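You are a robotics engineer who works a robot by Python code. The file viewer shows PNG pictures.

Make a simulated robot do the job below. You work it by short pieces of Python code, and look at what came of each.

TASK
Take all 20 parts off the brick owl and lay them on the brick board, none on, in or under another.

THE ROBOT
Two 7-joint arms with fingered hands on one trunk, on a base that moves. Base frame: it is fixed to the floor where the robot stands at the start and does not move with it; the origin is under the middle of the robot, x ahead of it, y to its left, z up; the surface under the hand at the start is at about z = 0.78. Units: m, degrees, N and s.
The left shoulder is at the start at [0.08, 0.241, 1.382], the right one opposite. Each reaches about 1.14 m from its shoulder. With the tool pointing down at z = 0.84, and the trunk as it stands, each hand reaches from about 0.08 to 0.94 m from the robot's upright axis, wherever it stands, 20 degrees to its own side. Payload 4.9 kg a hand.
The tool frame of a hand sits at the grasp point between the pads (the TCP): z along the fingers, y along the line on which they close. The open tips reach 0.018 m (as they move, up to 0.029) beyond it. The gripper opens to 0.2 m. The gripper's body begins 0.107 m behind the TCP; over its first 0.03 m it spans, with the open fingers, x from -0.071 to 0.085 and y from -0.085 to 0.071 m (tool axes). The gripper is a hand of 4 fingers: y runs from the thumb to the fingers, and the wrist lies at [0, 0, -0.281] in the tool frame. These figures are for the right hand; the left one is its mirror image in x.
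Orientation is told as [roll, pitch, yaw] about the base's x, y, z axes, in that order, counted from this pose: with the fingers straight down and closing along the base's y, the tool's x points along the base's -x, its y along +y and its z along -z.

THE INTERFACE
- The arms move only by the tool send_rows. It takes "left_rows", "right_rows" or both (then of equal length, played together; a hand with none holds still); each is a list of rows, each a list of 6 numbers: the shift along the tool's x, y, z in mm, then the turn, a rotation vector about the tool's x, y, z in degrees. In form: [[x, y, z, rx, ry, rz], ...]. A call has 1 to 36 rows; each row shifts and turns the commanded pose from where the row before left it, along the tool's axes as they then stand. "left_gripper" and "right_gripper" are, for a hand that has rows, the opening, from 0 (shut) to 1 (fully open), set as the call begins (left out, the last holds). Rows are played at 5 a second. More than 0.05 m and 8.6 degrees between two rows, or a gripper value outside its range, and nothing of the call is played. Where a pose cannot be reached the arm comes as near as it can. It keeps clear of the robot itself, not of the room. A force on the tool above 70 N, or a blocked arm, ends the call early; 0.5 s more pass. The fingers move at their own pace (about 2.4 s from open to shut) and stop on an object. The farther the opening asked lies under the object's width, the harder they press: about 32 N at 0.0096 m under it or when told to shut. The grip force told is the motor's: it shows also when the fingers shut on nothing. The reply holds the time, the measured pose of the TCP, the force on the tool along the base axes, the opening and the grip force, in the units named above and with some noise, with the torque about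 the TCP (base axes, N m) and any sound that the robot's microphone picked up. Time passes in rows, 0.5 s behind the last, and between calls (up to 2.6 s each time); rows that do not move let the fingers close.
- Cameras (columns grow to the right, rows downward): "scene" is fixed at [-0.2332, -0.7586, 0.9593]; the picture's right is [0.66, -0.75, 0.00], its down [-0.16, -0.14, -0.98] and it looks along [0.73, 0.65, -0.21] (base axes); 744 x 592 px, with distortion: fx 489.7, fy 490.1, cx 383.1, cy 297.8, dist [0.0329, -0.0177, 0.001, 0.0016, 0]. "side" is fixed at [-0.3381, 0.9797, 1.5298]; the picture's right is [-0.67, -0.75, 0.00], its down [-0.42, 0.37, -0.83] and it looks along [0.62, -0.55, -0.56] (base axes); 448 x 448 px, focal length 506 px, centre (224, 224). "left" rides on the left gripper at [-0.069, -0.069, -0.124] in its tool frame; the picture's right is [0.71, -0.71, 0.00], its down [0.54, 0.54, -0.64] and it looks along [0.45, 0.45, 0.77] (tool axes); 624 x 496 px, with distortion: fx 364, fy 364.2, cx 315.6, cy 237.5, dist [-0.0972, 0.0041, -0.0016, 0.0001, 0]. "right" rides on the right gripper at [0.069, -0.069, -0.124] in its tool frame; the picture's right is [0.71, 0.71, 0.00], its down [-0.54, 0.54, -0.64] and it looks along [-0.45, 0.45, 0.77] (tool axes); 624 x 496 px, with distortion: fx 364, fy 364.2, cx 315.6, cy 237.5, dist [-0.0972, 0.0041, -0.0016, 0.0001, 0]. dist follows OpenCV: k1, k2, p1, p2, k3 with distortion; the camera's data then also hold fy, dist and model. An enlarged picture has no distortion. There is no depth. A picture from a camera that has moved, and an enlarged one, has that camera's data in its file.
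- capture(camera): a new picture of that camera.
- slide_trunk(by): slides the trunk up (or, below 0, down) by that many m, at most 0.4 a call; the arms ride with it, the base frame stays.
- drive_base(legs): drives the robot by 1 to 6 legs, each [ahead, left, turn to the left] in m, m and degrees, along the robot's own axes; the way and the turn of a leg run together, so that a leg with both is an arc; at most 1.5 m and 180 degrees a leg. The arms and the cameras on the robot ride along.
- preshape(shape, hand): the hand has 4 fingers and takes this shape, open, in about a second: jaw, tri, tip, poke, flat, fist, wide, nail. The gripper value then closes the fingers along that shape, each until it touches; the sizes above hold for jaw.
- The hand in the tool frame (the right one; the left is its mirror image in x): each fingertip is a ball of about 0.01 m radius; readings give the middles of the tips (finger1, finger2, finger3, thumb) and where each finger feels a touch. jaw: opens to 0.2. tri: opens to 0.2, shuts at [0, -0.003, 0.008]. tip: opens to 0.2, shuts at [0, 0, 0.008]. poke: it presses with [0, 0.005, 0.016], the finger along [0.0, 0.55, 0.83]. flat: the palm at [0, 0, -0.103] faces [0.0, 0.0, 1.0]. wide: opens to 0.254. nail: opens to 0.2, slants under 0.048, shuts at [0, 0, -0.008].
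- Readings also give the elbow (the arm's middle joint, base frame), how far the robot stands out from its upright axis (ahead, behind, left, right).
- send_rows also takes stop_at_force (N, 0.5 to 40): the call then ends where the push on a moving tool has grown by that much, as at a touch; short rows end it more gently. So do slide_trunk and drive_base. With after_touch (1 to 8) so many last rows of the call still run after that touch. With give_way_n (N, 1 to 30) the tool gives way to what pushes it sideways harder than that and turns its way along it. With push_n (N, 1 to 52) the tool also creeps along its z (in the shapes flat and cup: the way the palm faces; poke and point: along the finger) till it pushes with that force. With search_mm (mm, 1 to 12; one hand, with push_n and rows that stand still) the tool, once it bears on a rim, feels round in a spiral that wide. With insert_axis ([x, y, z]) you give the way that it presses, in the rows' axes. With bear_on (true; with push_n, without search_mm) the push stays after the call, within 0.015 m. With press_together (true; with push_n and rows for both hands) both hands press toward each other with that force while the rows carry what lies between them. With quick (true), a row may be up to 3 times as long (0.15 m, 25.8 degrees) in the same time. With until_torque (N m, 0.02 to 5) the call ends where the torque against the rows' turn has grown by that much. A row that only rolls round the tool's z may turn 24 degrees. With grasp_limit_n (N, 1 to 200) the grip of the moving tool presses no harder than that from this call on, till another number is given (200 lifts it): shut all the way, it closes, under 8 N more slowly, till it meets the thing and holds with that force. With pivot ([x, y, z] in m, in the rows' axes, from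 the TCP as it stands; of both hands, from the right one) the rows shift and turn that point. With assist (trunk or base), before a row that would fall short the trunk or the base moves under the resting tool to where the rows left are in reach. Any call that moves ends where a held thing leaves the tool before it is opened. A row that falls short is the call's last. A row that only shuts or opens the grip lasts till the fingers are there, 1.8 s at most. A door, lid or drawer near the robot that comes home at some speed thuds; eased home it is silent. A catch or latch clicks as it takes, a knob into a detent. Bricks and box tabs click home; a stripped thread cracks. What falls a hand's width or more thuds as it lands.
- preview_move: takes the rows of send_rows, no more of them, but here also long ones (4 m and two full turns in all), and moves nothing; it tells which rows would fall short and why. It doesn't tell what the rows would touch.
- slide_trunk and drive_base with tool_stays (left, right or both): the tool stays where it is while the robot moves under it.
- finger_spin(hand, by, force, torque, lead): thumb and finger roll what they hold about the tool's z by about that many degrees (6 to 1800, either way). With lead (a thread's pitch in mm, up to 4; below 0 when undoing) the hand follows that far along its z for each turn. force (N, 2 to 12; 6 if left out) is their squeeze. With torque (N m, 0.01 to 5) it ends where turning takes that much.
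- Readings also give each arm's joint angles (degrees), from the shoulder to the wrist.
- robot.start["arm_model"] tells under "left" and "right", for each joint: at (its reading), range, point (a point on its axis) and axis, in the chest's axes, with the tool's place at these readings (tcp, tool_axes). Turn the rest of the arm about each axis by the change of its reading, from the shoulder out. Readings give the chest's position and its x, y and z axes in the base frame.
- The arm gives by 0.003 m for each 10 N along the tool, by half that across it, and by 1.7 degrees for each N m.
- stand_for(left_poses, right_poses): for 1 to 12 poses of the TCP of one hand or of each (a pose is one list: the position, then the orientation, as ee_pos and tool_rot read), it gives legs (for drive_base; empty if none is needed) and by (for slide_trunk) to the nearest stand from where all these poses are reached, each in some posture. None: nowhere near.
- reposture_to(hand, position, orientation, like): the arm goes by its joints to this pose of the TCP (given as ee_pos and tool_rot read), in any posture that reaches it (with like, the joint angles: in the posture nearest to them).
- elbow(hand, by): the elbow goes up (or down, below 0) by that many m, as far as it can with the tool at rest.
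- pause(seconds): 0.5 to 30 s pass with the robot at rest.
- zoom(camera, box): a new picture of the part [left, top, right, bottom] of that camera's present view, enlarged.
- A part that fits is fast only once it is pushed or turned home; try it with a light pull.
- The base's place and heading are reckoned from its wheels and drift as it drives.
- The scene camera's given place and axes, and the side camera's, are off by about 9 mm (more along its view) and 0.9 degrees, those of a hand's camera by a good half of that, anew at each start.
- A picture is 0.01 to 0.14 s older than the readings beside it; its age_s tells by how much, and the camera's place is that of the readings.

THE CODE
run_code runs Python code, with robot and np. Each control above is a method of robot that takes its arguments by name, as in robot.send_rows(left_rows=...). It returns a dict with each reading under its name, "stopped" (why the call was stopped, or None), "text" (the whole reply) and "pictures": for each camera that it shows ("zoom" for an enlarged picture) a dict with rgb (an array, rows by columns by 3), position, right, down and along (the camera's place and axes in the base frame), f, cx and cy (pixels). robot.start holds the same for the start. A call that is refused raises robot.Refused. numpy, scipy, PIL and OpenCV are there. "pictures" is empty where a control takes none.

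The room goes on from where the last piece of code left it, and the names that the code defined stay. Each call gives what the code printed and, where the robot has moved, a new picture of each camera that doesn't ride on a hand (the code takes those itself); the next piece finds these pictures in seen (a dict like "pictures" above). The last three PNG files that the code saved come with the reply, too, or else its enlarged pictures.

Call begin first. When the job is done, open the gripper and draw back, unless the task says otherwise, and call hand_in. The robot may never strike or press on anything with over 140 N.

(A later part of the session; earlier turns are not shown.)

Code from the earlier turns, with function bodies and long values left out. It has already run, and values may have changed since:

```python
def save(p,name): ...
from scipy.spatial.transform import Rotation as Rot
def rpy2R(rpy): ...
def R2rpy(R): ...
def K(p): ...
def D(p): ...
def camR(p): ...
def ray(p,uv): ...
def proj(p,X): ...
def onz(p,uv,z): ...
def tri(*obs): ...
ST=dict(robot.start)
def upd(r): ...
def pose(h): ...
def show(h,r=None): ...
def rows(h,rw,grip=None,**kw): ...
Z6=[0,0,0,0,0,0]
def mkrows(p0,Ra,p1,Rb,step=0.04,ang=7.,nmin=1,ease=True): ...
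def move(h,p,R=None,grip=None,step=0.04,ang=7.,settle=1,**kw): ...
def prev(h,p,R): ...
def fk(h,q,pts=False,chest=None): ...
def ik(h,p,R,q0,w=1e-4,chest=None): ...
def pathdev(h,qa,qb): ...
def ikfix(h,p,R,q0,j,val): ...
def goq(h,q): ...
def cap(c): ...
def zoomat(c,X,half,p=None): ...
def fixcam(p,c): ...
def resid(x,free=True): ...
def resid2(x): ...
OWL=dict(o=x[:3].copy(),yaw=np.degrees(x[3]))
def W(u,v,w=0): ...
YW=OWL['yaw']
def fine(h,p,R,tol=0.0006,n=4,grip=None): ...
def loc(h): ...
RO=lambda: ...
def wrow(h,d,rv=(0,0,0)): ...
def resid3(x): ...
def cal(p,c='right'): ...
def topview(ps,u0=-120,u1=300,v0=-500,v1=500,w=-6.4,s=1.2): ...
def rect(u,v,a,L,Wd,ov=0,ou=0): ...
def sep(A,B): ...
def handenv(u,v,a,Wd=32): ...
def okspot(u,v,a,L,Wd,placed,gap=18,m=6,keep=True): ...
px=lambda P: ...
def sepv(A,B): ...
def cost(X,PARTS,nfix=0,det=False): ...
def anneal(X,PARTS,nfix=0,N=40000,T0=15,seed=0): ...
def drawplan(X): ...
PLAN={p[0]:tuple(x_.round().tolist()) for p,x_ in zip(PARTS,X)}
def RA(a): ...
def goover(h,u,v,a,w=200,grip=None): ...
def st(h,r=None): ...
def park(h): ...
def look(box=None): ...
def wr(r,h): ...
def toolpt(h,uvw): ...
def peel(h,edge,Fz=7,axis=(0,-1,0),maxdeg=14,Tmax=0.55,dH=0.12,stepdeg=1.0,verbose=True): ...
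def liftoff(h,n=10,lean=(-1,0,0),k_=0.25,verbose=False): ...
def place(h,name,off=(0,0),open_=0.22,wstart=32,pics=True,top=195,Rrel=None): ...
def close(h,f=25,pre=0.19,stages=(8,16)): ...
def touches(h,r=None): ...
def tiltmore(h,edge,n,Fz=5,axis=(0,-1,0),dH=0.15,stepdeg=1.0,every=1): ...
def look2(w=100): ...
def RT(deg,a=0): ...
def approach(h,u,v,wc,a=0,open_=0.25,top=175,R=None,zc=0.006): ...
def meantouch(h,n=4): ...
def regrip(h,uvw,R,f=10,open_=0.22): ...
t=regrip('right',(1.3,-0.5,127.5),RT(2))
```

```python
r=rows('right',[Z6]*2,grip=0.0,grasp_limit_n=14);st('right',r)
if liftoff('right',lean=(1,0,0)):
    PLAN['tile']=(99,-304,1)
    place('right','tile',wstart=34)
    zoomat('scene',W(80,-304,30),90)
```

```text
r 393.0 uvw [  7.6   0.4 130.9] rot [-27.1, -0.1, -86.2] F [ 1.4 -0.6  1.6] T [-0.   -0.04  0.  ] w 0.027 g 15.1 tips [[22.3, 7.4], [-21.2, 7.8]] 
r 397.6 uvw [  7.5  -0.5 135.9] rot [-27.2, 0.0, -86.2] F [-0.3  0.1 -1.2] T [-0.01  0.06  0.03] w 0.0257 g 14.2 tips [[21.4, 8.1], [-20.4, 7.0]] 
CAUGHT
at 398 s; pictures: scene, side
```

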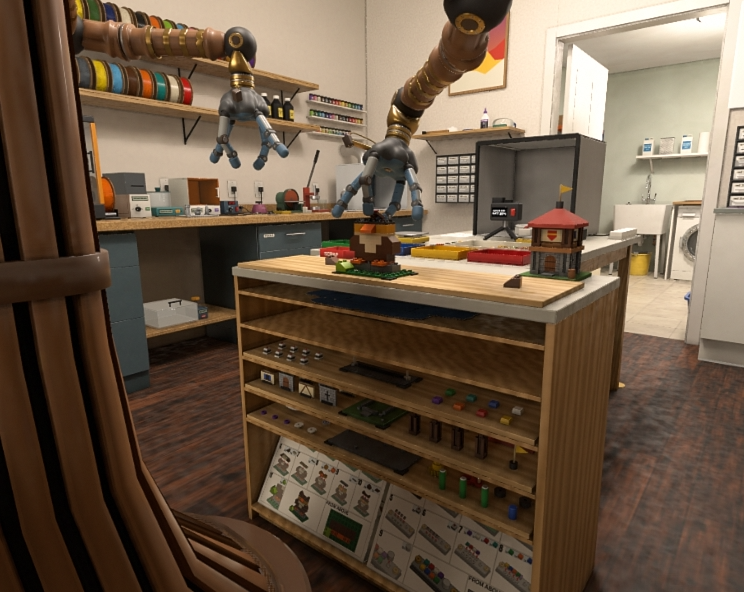

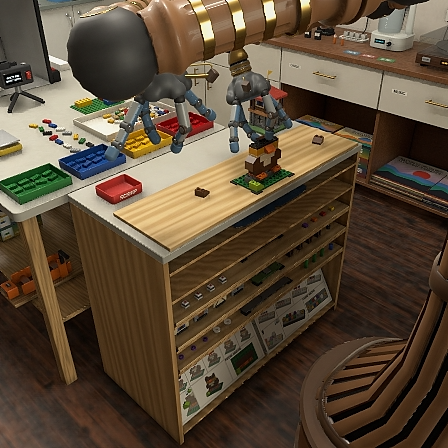

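```python
look(); z=zoomat('right',W(0,0,118),110);print(touches('right'))
```

```text
[[19.4, 0.2, 119.7], [-8.2, -0.1, 136.2]]
at 398 s; pictures: 523_zoom.png, 524_zoom.png, 526_zoom.png
```

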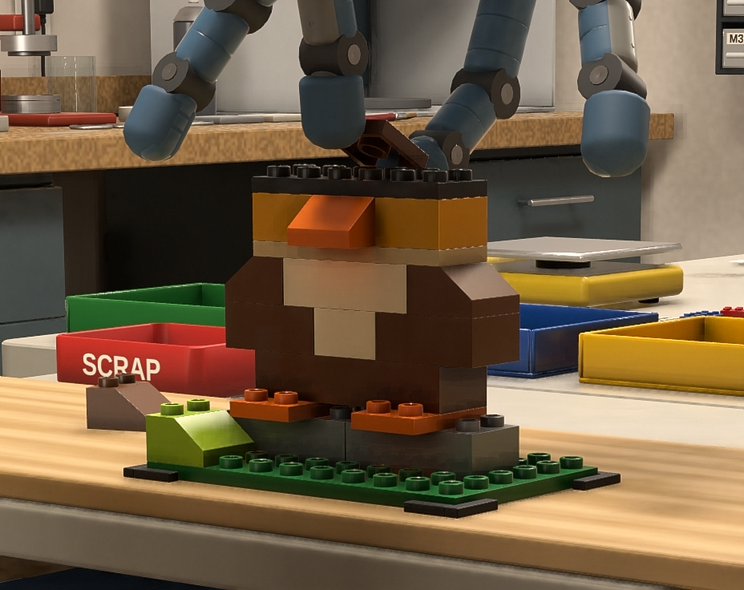

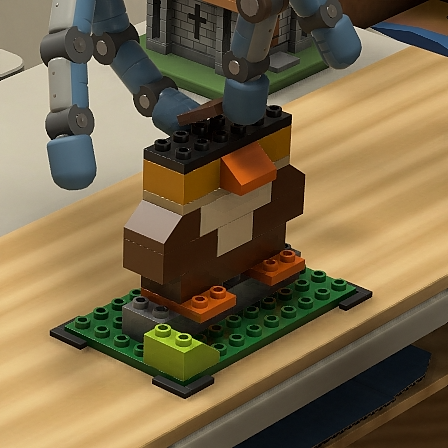

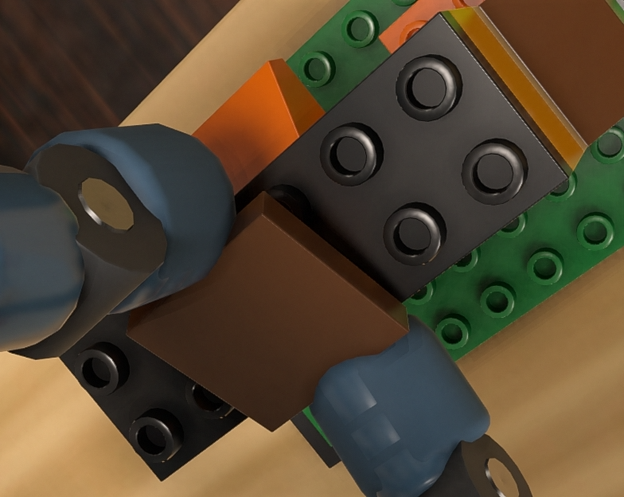

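```python
r=rows('right',[Z6]*3,grip=0.0,grasp_limit_n=24);st('right',r)
for k in range(4):
    r=rows('right',[wrow('right',[0.5,0,0.9],[0,-1,0]),Z6,Z6,Z6,Z6],pivot=[0,0,0.008]);F,T=st('right',r);print('   ',touches('right'))
    if F[2]<-1.4: break
look()
```

```text
r 398.3 uvw [  7.5  -0.4 135.9] rot [-27.2, 0.0, -86.2] F [-0.   0.2 -1.3] T [-0.01  0.02  0.01] w 0.0263 g 23.9 tips [[22.3, 6.4], [-20.4, 7.0]] 
r 399.4 uvw [  7.5  -0.6 137.7] rot [-26.2, 0.1, -86.2] F [-0.1  0.  -1.7] T [-0.04  0.03  0.03] w 0.0262 g 24.0 tips [[22.3, 6.4], [-20.4, 7.0]] 
    [[20.2, -1.0, 122.5], [-7.7, -0.8, 138.0]]
at 399 s; pictures: scene, side, 529_zoom.png, 530_zoom.png
```

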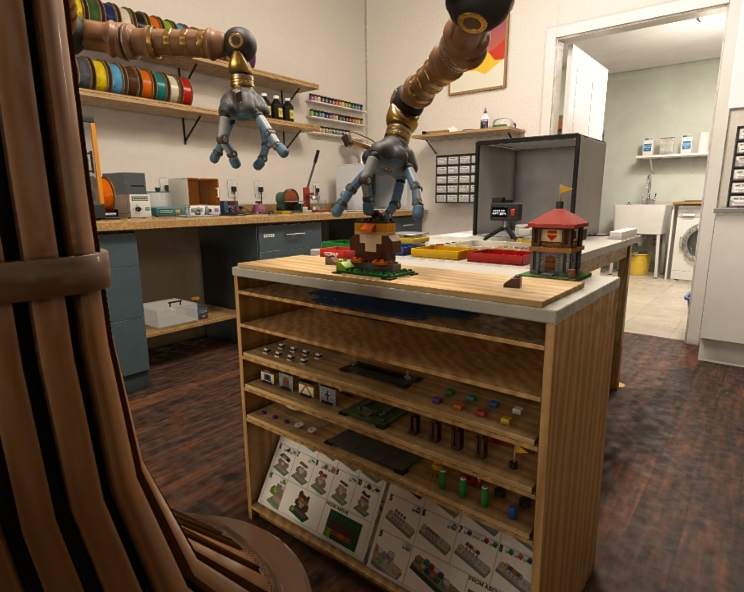

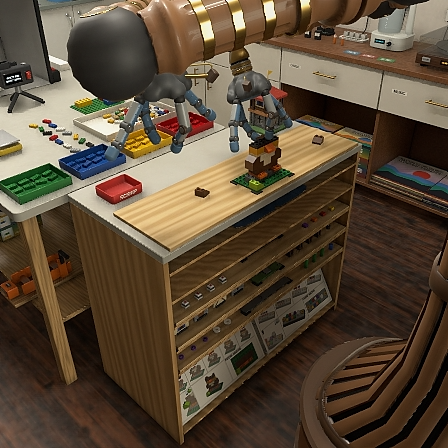

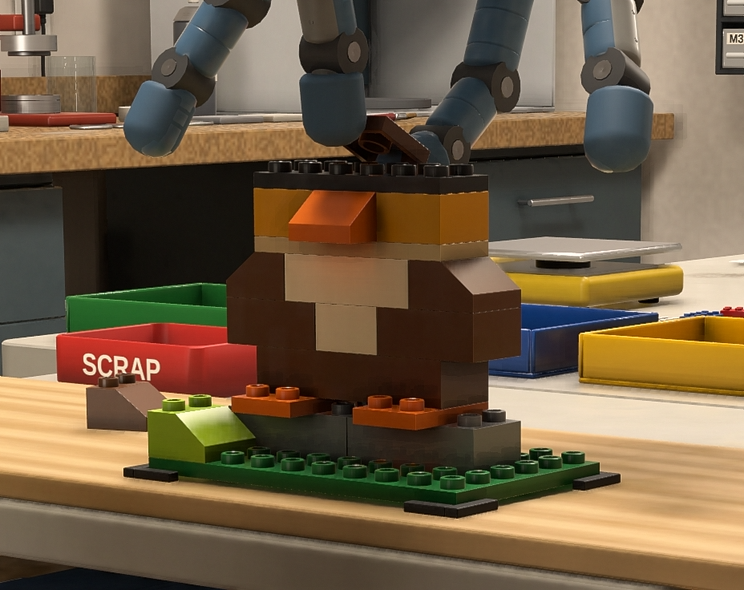

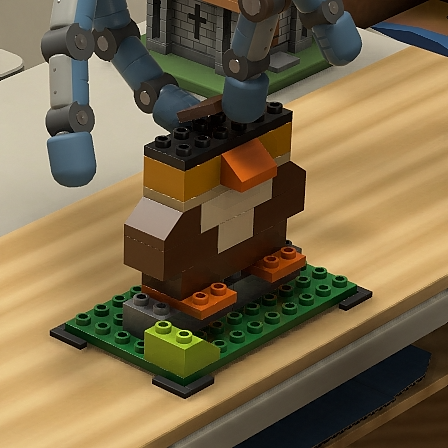

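```python
for k in range(5):
    r=rows('right',[wrow('right',[-0.3,0,-1.0]),Z6,Z6,Z6]);F,T=st('right',r)
    if F[2]>0.0: break
for sh in('tri','fist','poke'):
    r=upd(robot.preshape(shape=sh,hand='left'));print(sh,r['left_fingertips'],r['left_grip_width'])
    for g in (0.2,):
        r=rows('left',[Z6],grip=g);print('  ',g,r['left_fingertips'],r['left_grip_width'])
robot.zoom(camera='scene',box=[190,70,320,173]);robot.zoom(camera='side',box=[90,55,220,185]);save(cap('left'),'left.png') if False else None
```

```text
r 400.3 uvw [  7.5  -0.6 137.7] rot [-26.2, 0.1, -86.2] F [-0.2  0.2 -2.1] T [0.   0.01 0.03] w 0.0262 g 24.3 tips [[22.0, 7.4], [-20.4, 7.0]] 
r 401.2 uvw [  7.1  -0.4 135.9] rot [-26.2, 0.1, -86.2] F [ 0.  -0.2 -1.6] T [0.03 0.04 0.02] w 0.0262 g 24.1 tips [[22.0, 7.4], [-20.4, 7.0]] 
r 402.1 uvw [  7.3  -1.1 134.5] rot [-26.2, 0.1, -86.2] F [ 0.8  0.1 -0.8] T [-0.06 -0.01  0.  ] w 0.0266 g 24.1 tips [[22.0, 7.4], [-20.4, 7.0]] 
r 403.0 uvw [  7.6  -0.1 134. ] rot [-26.2, 0.1, -86.2] F [ 0.2 -0.3 -0.2] T [0.02 0.02 0.01] w 0.0266 g 24.0 tips [[20.2, 7.0], [-20.4, 7.0]] 
r 404.0 uvw [  7.2  -0.1 133.3] rot [-26.2, 0.1, -86.2] F [ 0.  -0.4  0. ] T [-0.02 -0.02  0.  ] w 0.0266 g 24.0 tips [[20.2, 7.0], [-20.4, 7.0]] 
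tri [[-0.1082, 0.0004, 0.0085], [-0.0008, 0.1088, 0.0088], [0.1094, 0.0003, 0.0081], [-0.0002, -0.1101, 0.008]] 0.1899
   0.2 [[-0.0292, 0.0001, 0.0077], [0.0, 0.0293, 0.0087], [0.0293, -0.0006, 0.0081], [-0.0009, -0.0296, 0.009]] 0.0392
fist [[0.0148, 0.0086, -0.0399], [-0.001, -0.0048, -0.0129], [-0.0163, -0.0071, -0.0311], [0.0001, 0.0169, -0.059]] 0.0002
   0.2 [[0.0137, 0.0028, -0.094], [-0.012, -0.0246, -0.044], [-0.0174, -0.0023, -0.0614], [0.0001, 0.0043, -0.0898]] 0.0002
poke [[-0.0324, 0.0004, -0.0354], [-0.0019, 0.0474, -0.0152], [0.032, 0.0, -0.0373], [0.0, 0.0401, -0.0289]] 0.0002
   0.2 [[-0.0342, -0.0001, -0.039], [0.0003, 0.0355, -0.0393], [0.0337, 0.0005, -0.0383], [0.0001, -0.0004, 0.0079]] 0.0002
at 423 s; pictures: scene, side, 543_zoom.png, 544_zoom.png
```

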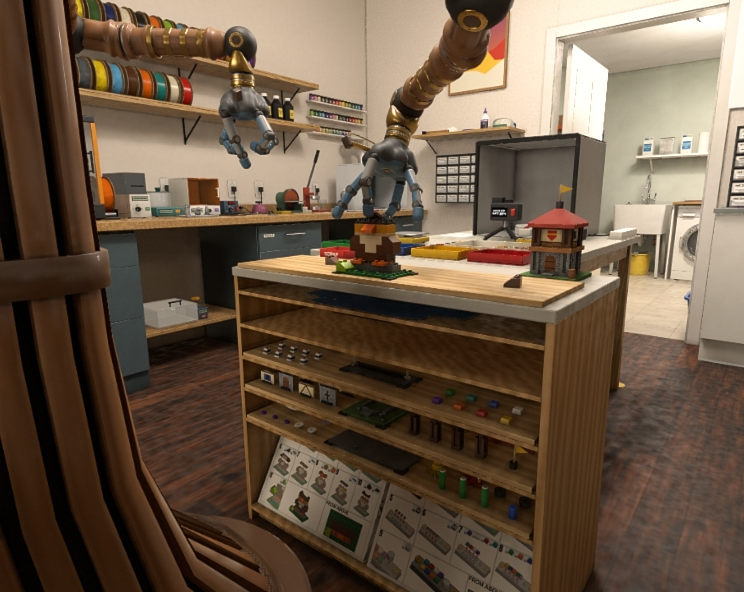

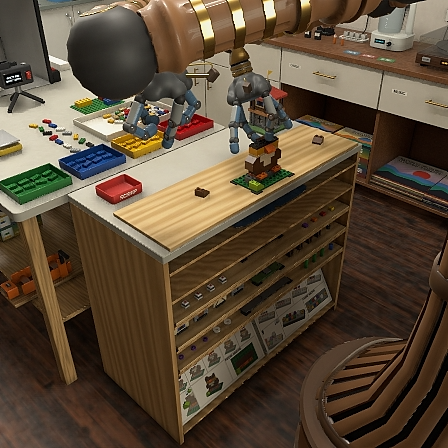

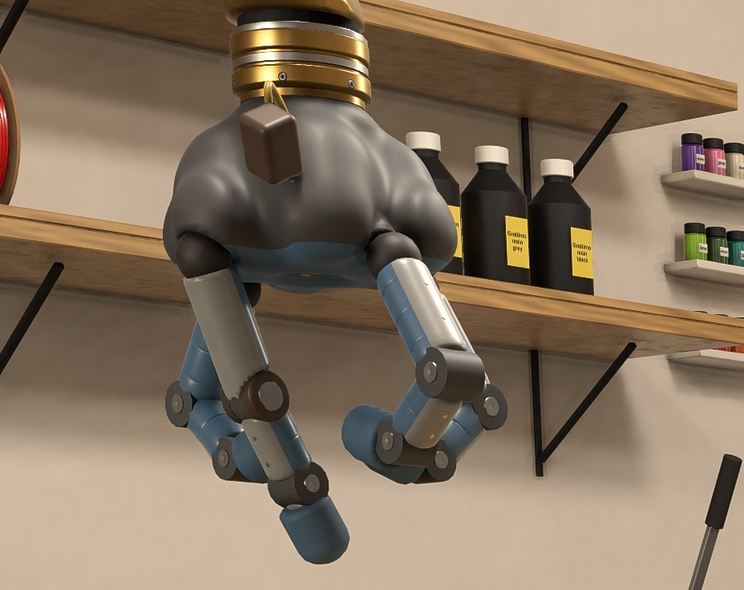

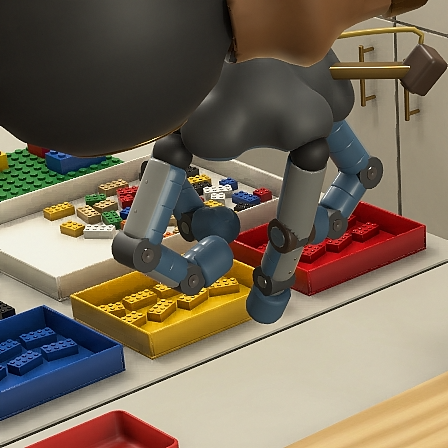

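```python
upd(robot.preshape(shape='tip',hand='left'));r=rows('left',[Z6],grip=0.15);print(r['left_fingertips'])
def holdpose(uvw,lean=10,az=0,h='left'):
    "left finger3 (tool +x) pointing along +u turned by az"
    Rz=Rot.from_euler('z',YW+az,degrees=True)
    R=Rot.from_rotvec(Rz.apply([0,-1,0])*np.radians(lean)).as_matrix()@rpy2R([0,0,YW+az+(180 if h=='left' else 0)])
    f=np.array(ST[h+'_fingertips'][2])
    return W(*uvw)-R@f,R
def tiploc(h,i=2):
    p,R=pose(h);return (RO().apply(p+R@np.array(ST[h+'_fingertips'][i])-OWL['o'])*1000).round(1)
p,R=holdpose((-90,200,150));print(prev('left',p,R))
move('left',p,R);print(ST['left_joint angles'],tiploc('left'))
p,R=holdpose((-75,32,80));print(prev('left',p,R))
move('left',p,R,step=0.025,settle=2);print(ST['left_joint angles'],tiploc('left'));st('left');st('right')
```

```text
[[-0.1465, -0.0002, -0.0137], [-0.0009, 0.0232, 0.0069], [0.145, 0.0004, -0.0129], [0.0001, -0.0239, 0.0078]]
every row is in reach
left fingertips at the last pose, as now bent (base frame): [[0.208, 0.174, 0.895], [0.356, 0.161, 0.901], [0.494, 0.193, 0.946], [0.353, 0.208, 0.9]]
[56.1, 74.8, -137.0, 144.1, 32.1, -81.1, 15.4] [-87.3 201.2 150.1]
every row is in reach
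left fingertips at the last pose, as now bent (base frame): [[0.231, 0.007, 0.824], [0.38, -0.008, 0.829], [0.518, 0.025, 0.876], [0.377, 0.041, 0.829]]
[34.3, 56.7, -126.1, 125.1, 33.0, -88.2, 18.7] [-74.7  31.9  76.4]
l 433.7 uvw [-216.7   31.3   38.2] rot [0.0, 9.9, -176.0] F [ 0.  -0.1  0.2] T [-0.01 -0.01  0.  ] w 0.0291 g 0.0 tips [[23.9, 7.4], [-24.7, 8.8]] 
r 433.7 uvw [  7.2  -0.5 133.6] rot [-26.1, 0.2, -86.2] F [0.5 0.  0.1] T [ 0.    0.02 -0.01] w 0.0265 g 24.3 tips [[21.8, 6.8], [-20.4, 7.0]]
at 434 s; pictures: scene, side
```

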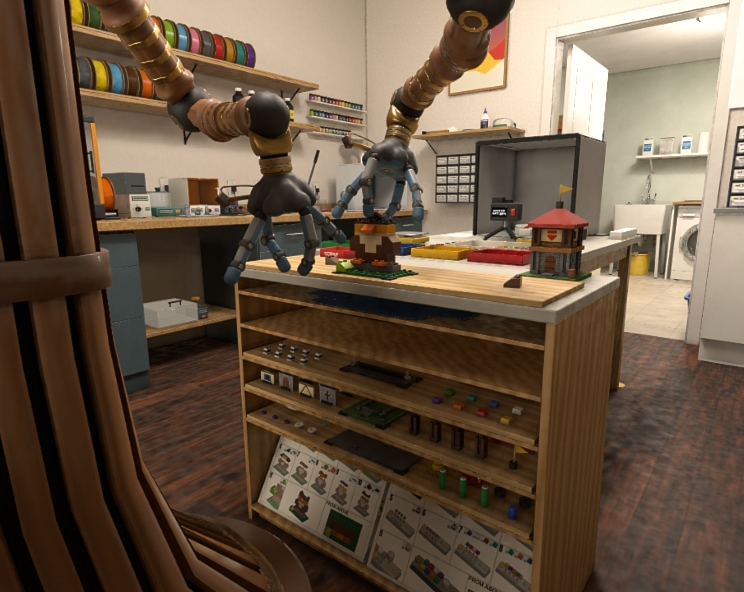

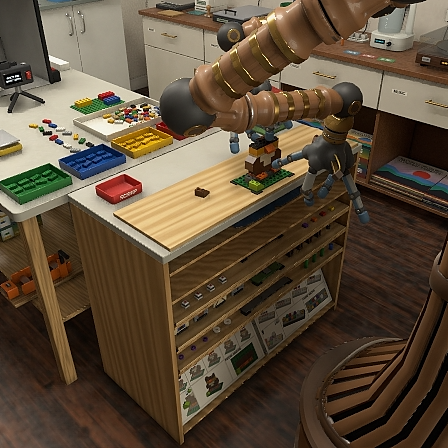

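```python
def press(h,F0=8,maxn=8):
    r=rows(h,[wrow(h,[0,0,-2])]*14,stop_at_force=2.5);F,T=st(h,r);print('   tip',tiploc(h))
    if not r['stopped']: print('no touch');return False
    for k in range(maxn):
        r=rows(h,[wrow(h,[0,0,-np.clip((F0-F[2])*0.4,0.5,2)]),Z6,Z6]);F,T=wr(r,h)
        if F[2]>F0-0.7: break
    st(h,r);print('   tip',tiploc(h),touches(h));return True
p,R=holdpose((-31,32,58))
r=move('left',p,R,step=0.008,settle=2,stop_at_force=3);print(tiploc('left'))
if not r['stopped']: press('left')
st('right');look()
```

```text
[-31.6  31.4  62.7]
l 439.7 uvw [-173.    32.6   -5.3] rot [-0.2, 10.5, -176.7] F [-2.2 -1.2  2.2] T [ 0.03 -0.29 -0.12] w 0.0291 g 0.0 tips [[23.9, 7.4], [-24.7, 8.8]] 
   tip [-30.6  30.8  35.9]
no touch
r 439.7 uvw [  7.2  -0.6 133.6] rot [-26.1, 0.2, -86.2] F [ 0.6 -0.1  0.1] T [ 0.01 -0.   -0.02] w 0.0265 g 23.7 tips [[21.8, 6.8], [-20.4, 7.0]]
at 440 s; pictures: scene, side, 555_zoom.png, 556_zoom.png
```

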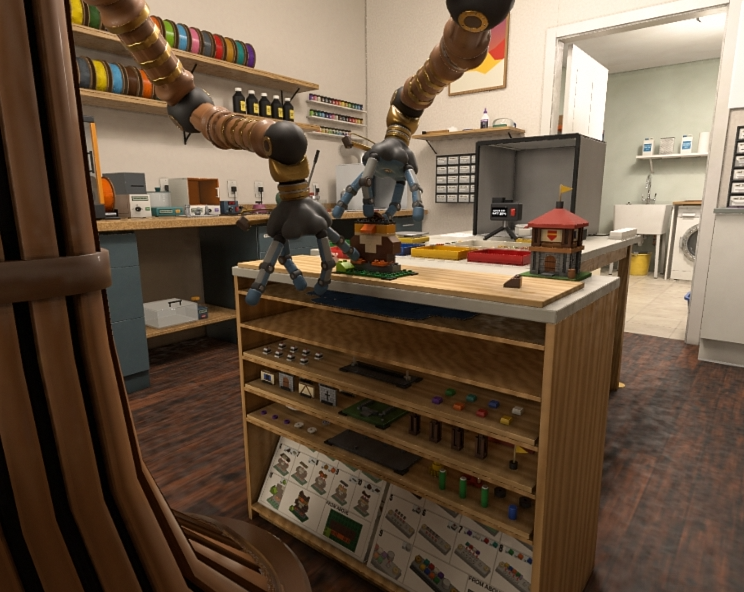

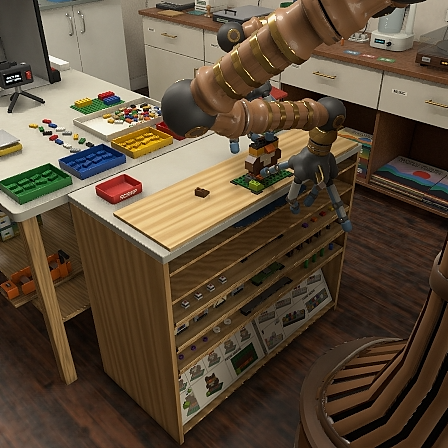

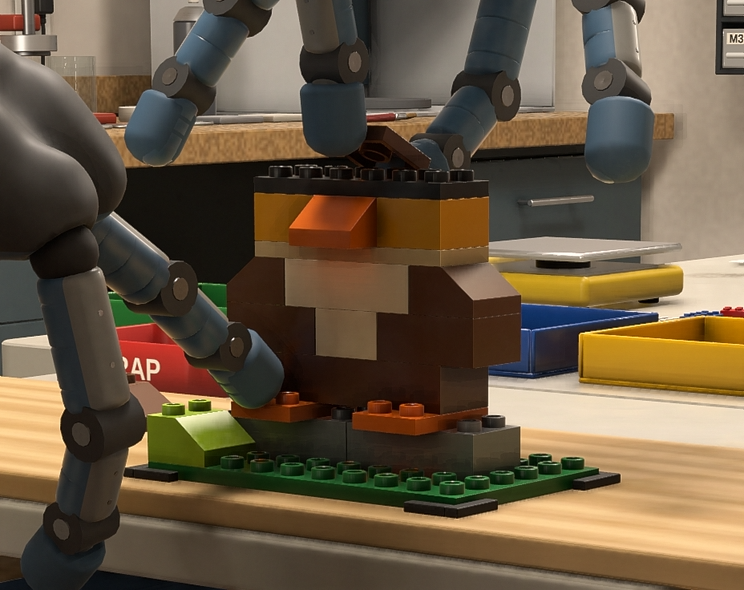

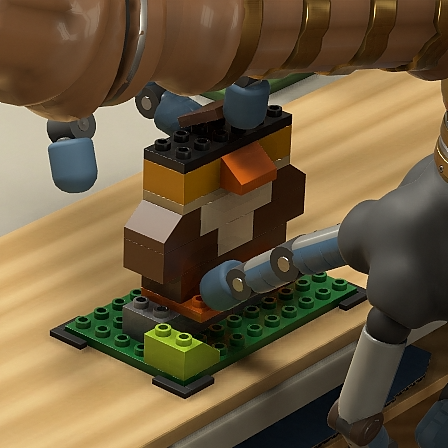

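```python
def bear(h,F0=8,maxn=10,Fu=-1.0):
    r=rows(h,[Z6,Z6]);F,T=wr(r,h)
    for k in range(maxn):
        if F[2]>F0-0.7: break
        r=rows(h,[wrow(h,[np.clip((F[0]-Fu)*0.2,-1,1),np.clip(F[1]*0.15,-1,1),-np.clip((F0-F[2])*0.5,0.5,2.5)]),Z6,Z6]);F,T=wr(r,h)
    st(h,r);print('   tip',tiploc(h),touches(h));return F[2]>F0-1.5
if bear('left',8):
    for k in range(10):
        r=rows('right',[wrow('right',[0.2,0,1.3]),Z6,Z6,Z6]);F,T=st('right',r);print('    left',wr(r,'left')[0].round(1))
        if F[2]<-4: break
look()
```

```text
l 444.5 uvw [-174.2   32.7  -11. ] rot [0.2, 12.2, -176.6] F [-1.7 -0.3  7.9] T [ 0.   -1.28 -0.06] w 0.0291 g 0.0 tips [[23.9, 7.4], [-24.7, 8.8]] 
   tip [-33.8  31.7  32.3] [[-26.2, 33.4, 29.1]]
r 446.4 uvw [  7.6  -1.4 134.3] rot [-26.2, 0.2, -86.2] F [ 0.   0.3 -0.9] T [-0.02  0.05 -0.01] w 0.0266 g 24.5 tips [[21.8, 6.8], [-20.4, 7.0]] 
    left [-3.1  0.   7.8]
r 447.5 uvw [  7.2  -1.4 135.4] rot [-26.3, 0.2, -86.1] F [-0.6 -0.4 -3.7] T [0.01 0.1  0.02] w 0.0265 g 24.1 tips [[22.0, 7.3], [-19.2, 7.1]] 
    left [-3.5 -0.1  7. ]
r 448.4 uvw [  7.7  -0.1 136.1] rot [-26.4, 0.2, -86.1] F [-1.7  0.1 -6.6] T [-0.01  0.16 -0.06] w 0.0257 g 24.1 tips [[22.3, 8.7], [-19.6, 5.9]] 
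    left [-4.5  0.2  6.7]
at 448 s; pictures: scene, side, 567_zoom.png, 568_zoom.png
```

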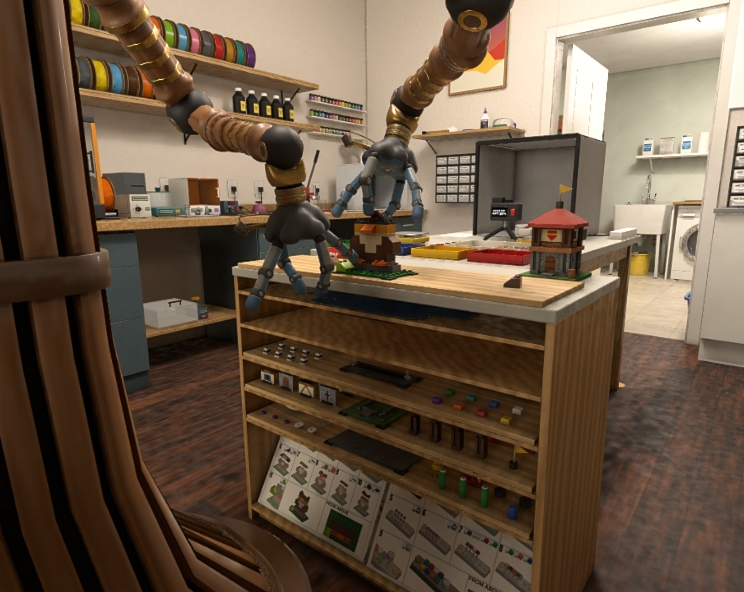

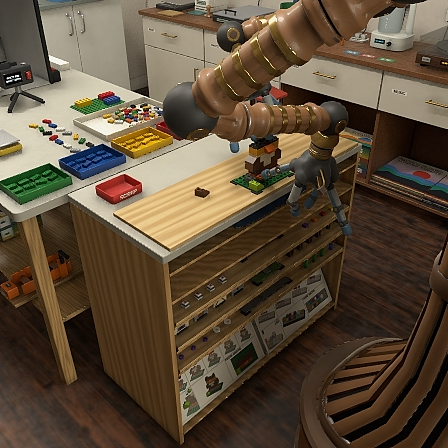

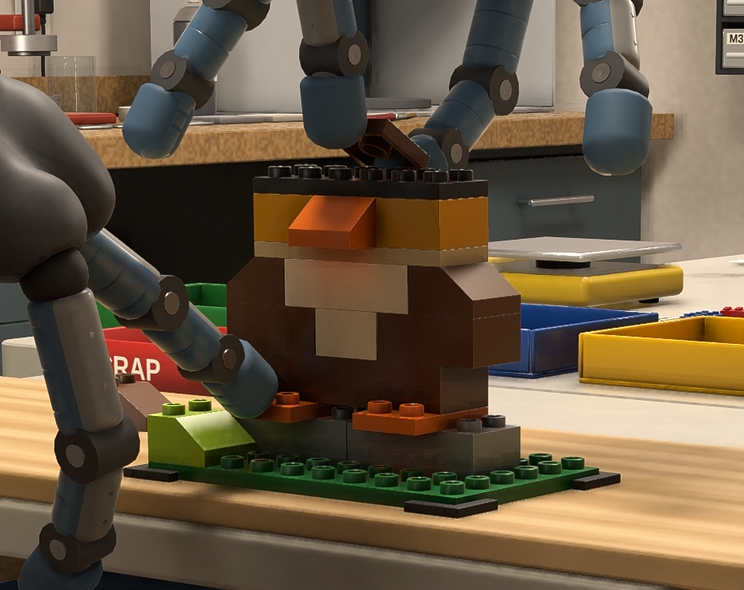

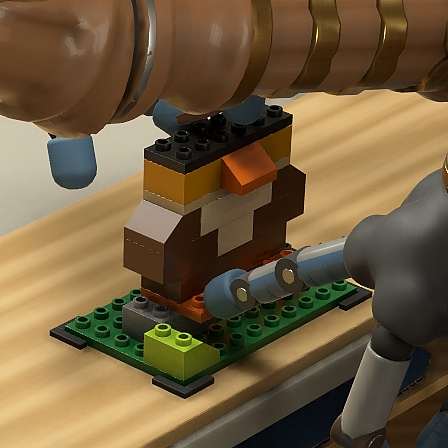

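```python
for k in range(10):
    d=np.clip((F-[0,0,-2.5])*[0.15,0.12,0.25],-1.2,1.2)*[1,1,1]
    d[2]=np.clip((F[2]+2.5)*0.25,-1,0.8)
    r=rows('right',[wrow('right',d,[0,-1.5,0]),Z6,Z6,Z6],pivot=toolpt('right',(12,0,119)));F,T=st('right',r);print('    left',wr(r,'left')[0].round(1),touches('right'))
    if r['stopped']: break
look()
```

```text
r 449.3 uvw [  7.3  -0.2 135.6] rot [-24.7, 0.3, -86.1] F [-1.6 -0.4 -5.5] T [-0.03  0.12 -0.01] w 0.0256 g 24.1 tips [[22.3, 8.7], [-19.6, 5.9]] 
    left [-4.   0.2  6.4] [[19.9, 0.0, 118.8], [-7.4, -0.7, 134.1]]
r 450.3 uvw [  6.7  -0.2 134.3] rot [-23.5, 0.2, -86.2] F [-0.4 -0.9 -2.5] T [-0.03  0.03  0.02] w 0.0257 g 24.0 tips [[22.3, 8.7], [-19.6, 5.9]] 
    left [-3.6  0.1  7.1] [[20.3, 0.5, 118.1], [-8.0, 0.2, 133.0]]
r 451.2 uvw [  4.7  -0.4 134.7] rot [-21.8, 0.1, -86.0] F [-0.9  0.2 -4.4] T [-0.02  0.06 -0.01] w 0.026 g 23.9 tips [[22.3, 8.7], [-19.6, 5.9]] 
    left [-3.9  0.2  6.7] [[18.6, -0.3, 119.1], [-10.2, -0.4, 132.8]]
r 452.1 uvw [  5.7  -1.2 133.6] rot [-20.2, 0.0, -86.2] F [-0.7 -0.2 -2.5] T [0.   0.07 0.02] w 0.0266 g 23.7 tips [[21.1, 6.9], [-20.5, 6.7]] 
    left [-3.7 -0.1  6.8] [[20.3, -2.1, 119.7], [-10.1, -1.3, 131.3]]
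r 453.0 uvw [  4.1  -0.5 133.3] rot [-18.6, 0.3, -86.1] F [ 0.4 -0.  -2.2] T [-0.04  0.05  0.01] w 0.0266 g 24.2 tips [[21.1, 6.9], [-20.5, 6.7]] 
    left [-3.7  0.1  6.7] [[18.9, -0.7, 120.1], [-10.9, -0.2, 131.3]]
r 453.9 uvw [  3.6  -0.5 133.2] rot [-17.2, 0.1, -86.0] F [-0.  -0.  -4.1] T [0.01 0.09 0.01] w 0.0266 g 24.3 tips [[21.1, 6.9], [-20.5, 6.7]] 
    left [-4.6  0.4  6.6] [[18.1, -0.5, 119.1], [-11.9, 0.0, 130.6]]
r 454.8 uvw [  4.4  -2.1 132.4] rot [-15.7, 0.3, -86.1] F [-0.3  0.6 -3.2] T [0.03 0.06 0.02] w 0.0266 g 23.9 tips [[21.1, 6.9], [-20.5, 6.7]] ['heard: pop']
    left [-4.   0.1  6.7] [[19.0, -0.5, 118.1], [-10.8, -1.9, 128.9]]
r 455.7 uvw [  4.6  -1.3 133. ] rot [-14.3, 0.1, -86.1] F [ 0.9  0.2 -0.1] T [-0.01 -0.01  0.02] w 0.027 g 23.7 tips [[20.1, 5.7], [-20.6, 8.0]] 
    left [-3.7 -0.   6.4] [[19.2, -0.8, 122.0], [-11.5, -1.5, 129.2]]
r 456.7 uvw [  5.6  -0.9 132.2] rot [-12.6, 0.1, -86.0] F [-0.   0.4  0.1] T [-0.   -0.03  0.01] w 0.0271 g 24.0 tips [[19.8, 6.5], [-20.6, 8.0]] 
    left [-3.9  0.4  6.4] [[20.9, -2.0, 122.4], [-11.2, -0.4, 129.0]]
r 458.0 uvw [  5.9  -0.8 132.4] rot [-11.3, 0.2, -86.1] F [0.  0.3 0.1] T [ 0.03 -0.02  0.01] w 0.027 g 24.3 tips [[20.3, 5.4], [-20.6, 8.0]] 
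    left [-1.8 -0.   4.5] [[22.1, -0.7, 123.6], [-9.7, -0.4, 128.6]]
at 458 s; pictures: scene, side, 580_zoom.png, 581_zoom.png
```

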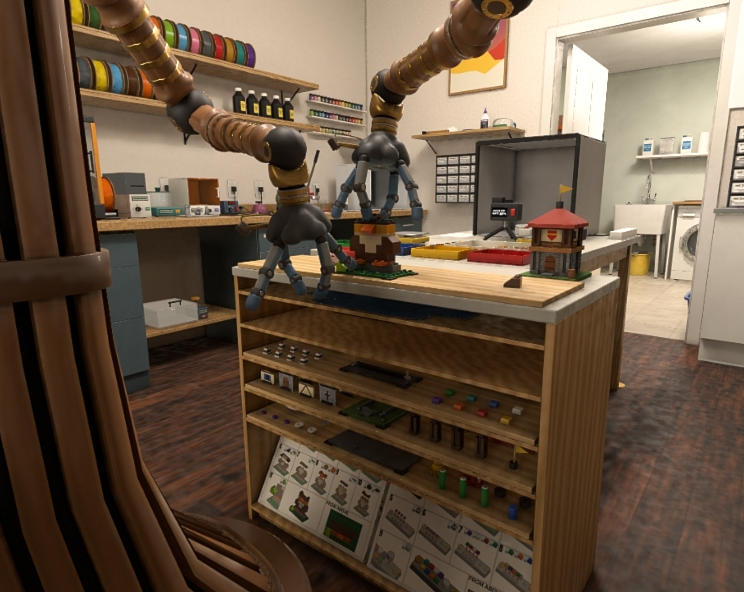

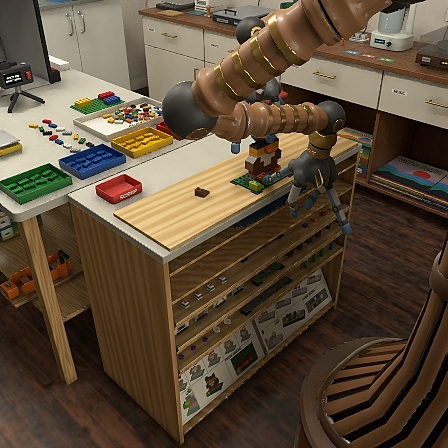

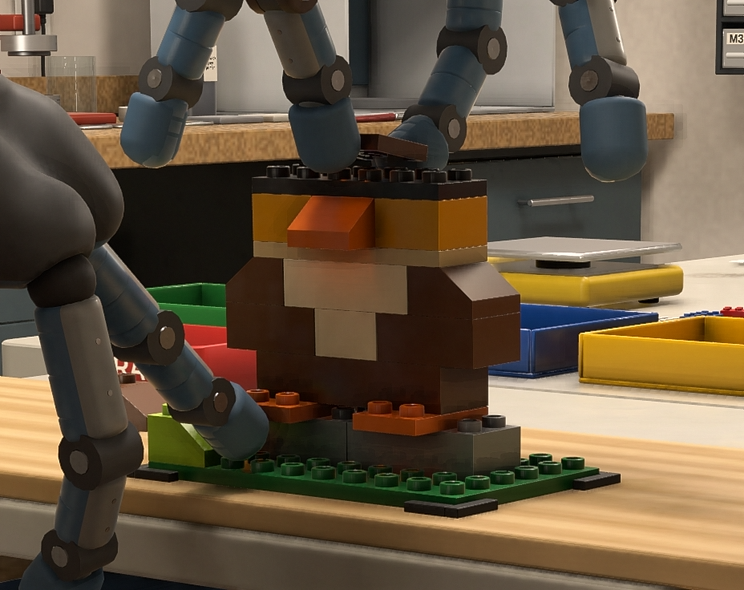

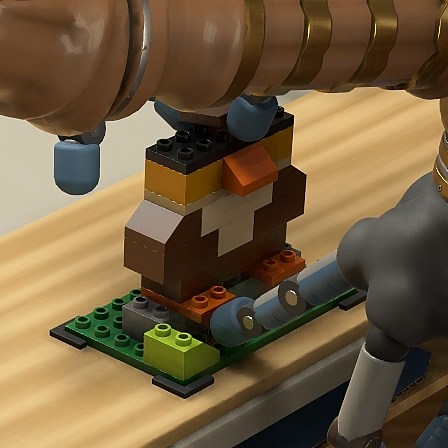

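```python
r=rows('right',[wrow('right',[0,0,5])]*3+[Z6]);st('right',r)
print(tiploc('left'),touches('left'))
def unhold(h='left',away=True):
    r=rows(h,[wrow(h,[-1.5,0,2.5])]*3+[wrow(h,[-6,0,8])]*4+[Z6]);st(h,r)
    if away:
        p,R=holdpose((-90,200,150));move(h,p,R,settle=0)
unhold()
r=rows('right',[Z6]*2,grip=0.0,grasp_limit_n=14)
PLAN['tile']=(99,-304,1)
place('right','tile',wstart=36)
zoomat('scene',W(80,-304,30),90)
```

```text
r 459.0 uvw [  3.3  -1.5 147.8] rot [-11.3, 0.1, -86.1] F [-0.2 -0.4 -0.3] T [ 0.02 -0.02 -0.02] w 0.0265 g 23.6 tips [[19.5, 5.8], [-21.0, 8.2]] 
[-36.8  31.7  17.5] [[-23.6, 32.5, 21.7]]
l 460.9 uvw [-204.8   32.2   22.1] rot [0.0, 10.1, -176.5] F [ 0.4 -0.2 -0.8] T [ 0.01 -0.02 -0.01] w 0.0291 g 0.0 tips [[23.9, 7.4], [-24.7, 8.8]] 
r 474.0 uvw [  98.9 -304.5   12.9] rot [-0.3, -0.1, -85.2] F [0.8 0.  0.7] T [-0.03  0.01  0.04] w 0.0258 g 13.7 tips [[21.7, 7.2], [-21.3, 6.2]] ['stopped in row 13 (right hand): the force on the tool changed by as much as was asked; the commanded pose now ']
r 477.3 uvw [ 101.3 -305.2   77.6] rot [-0.3, -0.2, -85.3] F [-0.  -0.4 -0.7] T [-0.01  0.01  0.  ] w 0.0444 g 0.0 tips [[32.1, 7.5], [-31.6, 8.2]]
at 479 s; pictures: scene, side, 596_zoom.png, 599_zoom.png
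```

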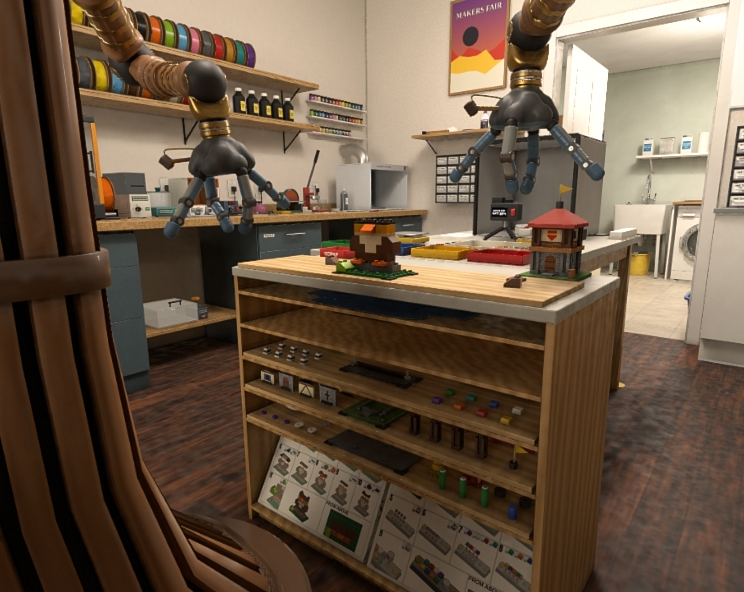

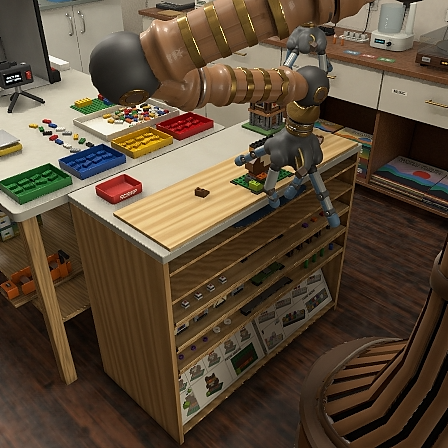

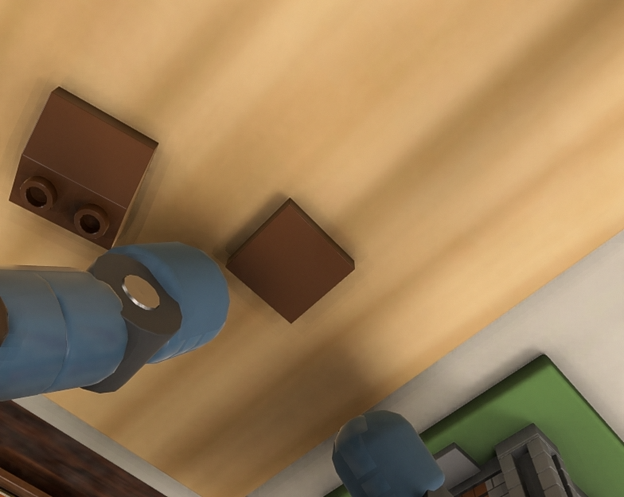

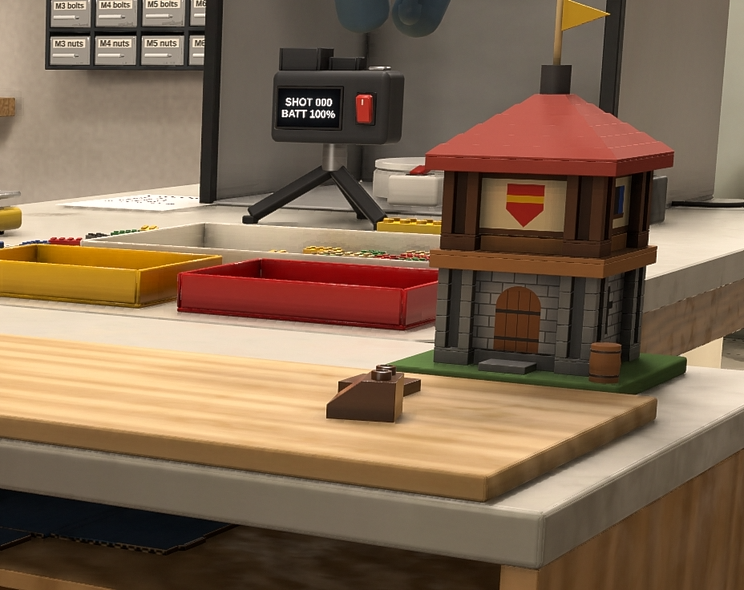

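```python
def grab(h,u,v,wc,R=None,tol=0.9,f=32,top=175,tries=3):
    R=RA(0) if R is None else R
    if not approach(h,u,v,wc,R=R,zc=0.008,top=top): return None
    tgt=np.array(RO().apply(W(u,v,wc)-R[:,2]*0.008-OWL['o'])*1000)
    close(h,10,stages=(5,)); t=meantouch(h,3);print('touch',t.tolist() if t is not None else None)
    for k in range(tries):
        if t is None: return None
        e=wc-t[:,2].mean()
        if abs(e)<=tol: break
        tgt=loc(h)+[t[:,0].mean()-loc(h)[0] if False else 0,0,np.clip(e,-3,3)];tgt[1]=v;tgt[0]=t[:,0].mean()+(tgt[0]-t[:,0].mean())*0.5
        t=regrip(h,tgt,R)
    for g in(18,25,32):
        if g>f: break
        r=rows(h,[Z6]*2,grip=0.0,grasp_limit_n=g);F,T=wr(r,h)
        if F[2]>4: st(h,r);print('pushed up');return None
    st(h,r);t=meantouch(h,2);print('touch',t.tolist());return t
t=grab('right',2,-33,111.3,R=RT(-2))
look2(100)
```

```text
r 489.3 uvw [  2.3 -32.1 119. ] rot [-2.1, 0.3, -86.4] F [0.1 0.1 0.4] T [ 0.01 -0.01  0.03] w 0.049 g 0.0 tips [[35.4, 8.3], [-35.1, 8.0]] 
r 491.9 uvw [  2.1 -32.1 118.9] rot [-2.1, 0.3, -86.4] F [-0.2  0.   0.3] T [0.01 0.02 0.02] w 0.0273 g 4.9 tips [[22.5, 8.3], [-23.7, 8.1]] 
   touch uvw [[17.0, -32.6, 109.8], [-14.6, -32.0, 111.3]]
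r 492.7 uvw [  2.1 -32.1 118.9] rot [-2.2, 0.3, -86.3] F [-0.6  0.1  0.1] T [ 0.02 -0.01 -0.03] w 0.0267 g 10.2 tips [[22.5, 8.3], [-23.6, 8.0]] 
   touch uvw [[17.3, -31.6, 110.6], [-14.2, -31.5, 111.7]]
touch [[17.9, -32.3, 110.5], [-13.9, -32.2, 111.6]]
r 495.3 uvw [  2.2 -32.  118.6] rot [-2.2, 0.3, -86.3] F [-0.4  0.1  0.3] T [-0.    0.09  0.  ] w 0.0272 g 32.0 tips [[22.4, 8.7], [-21.9, 7.0]] 
touch [[17.6, -31.8, 110.8], [-14.0, -31.6, 111.0]]
at 496 s; pictures: scene, side, 621_zoom.png, 622_zoom.png
```

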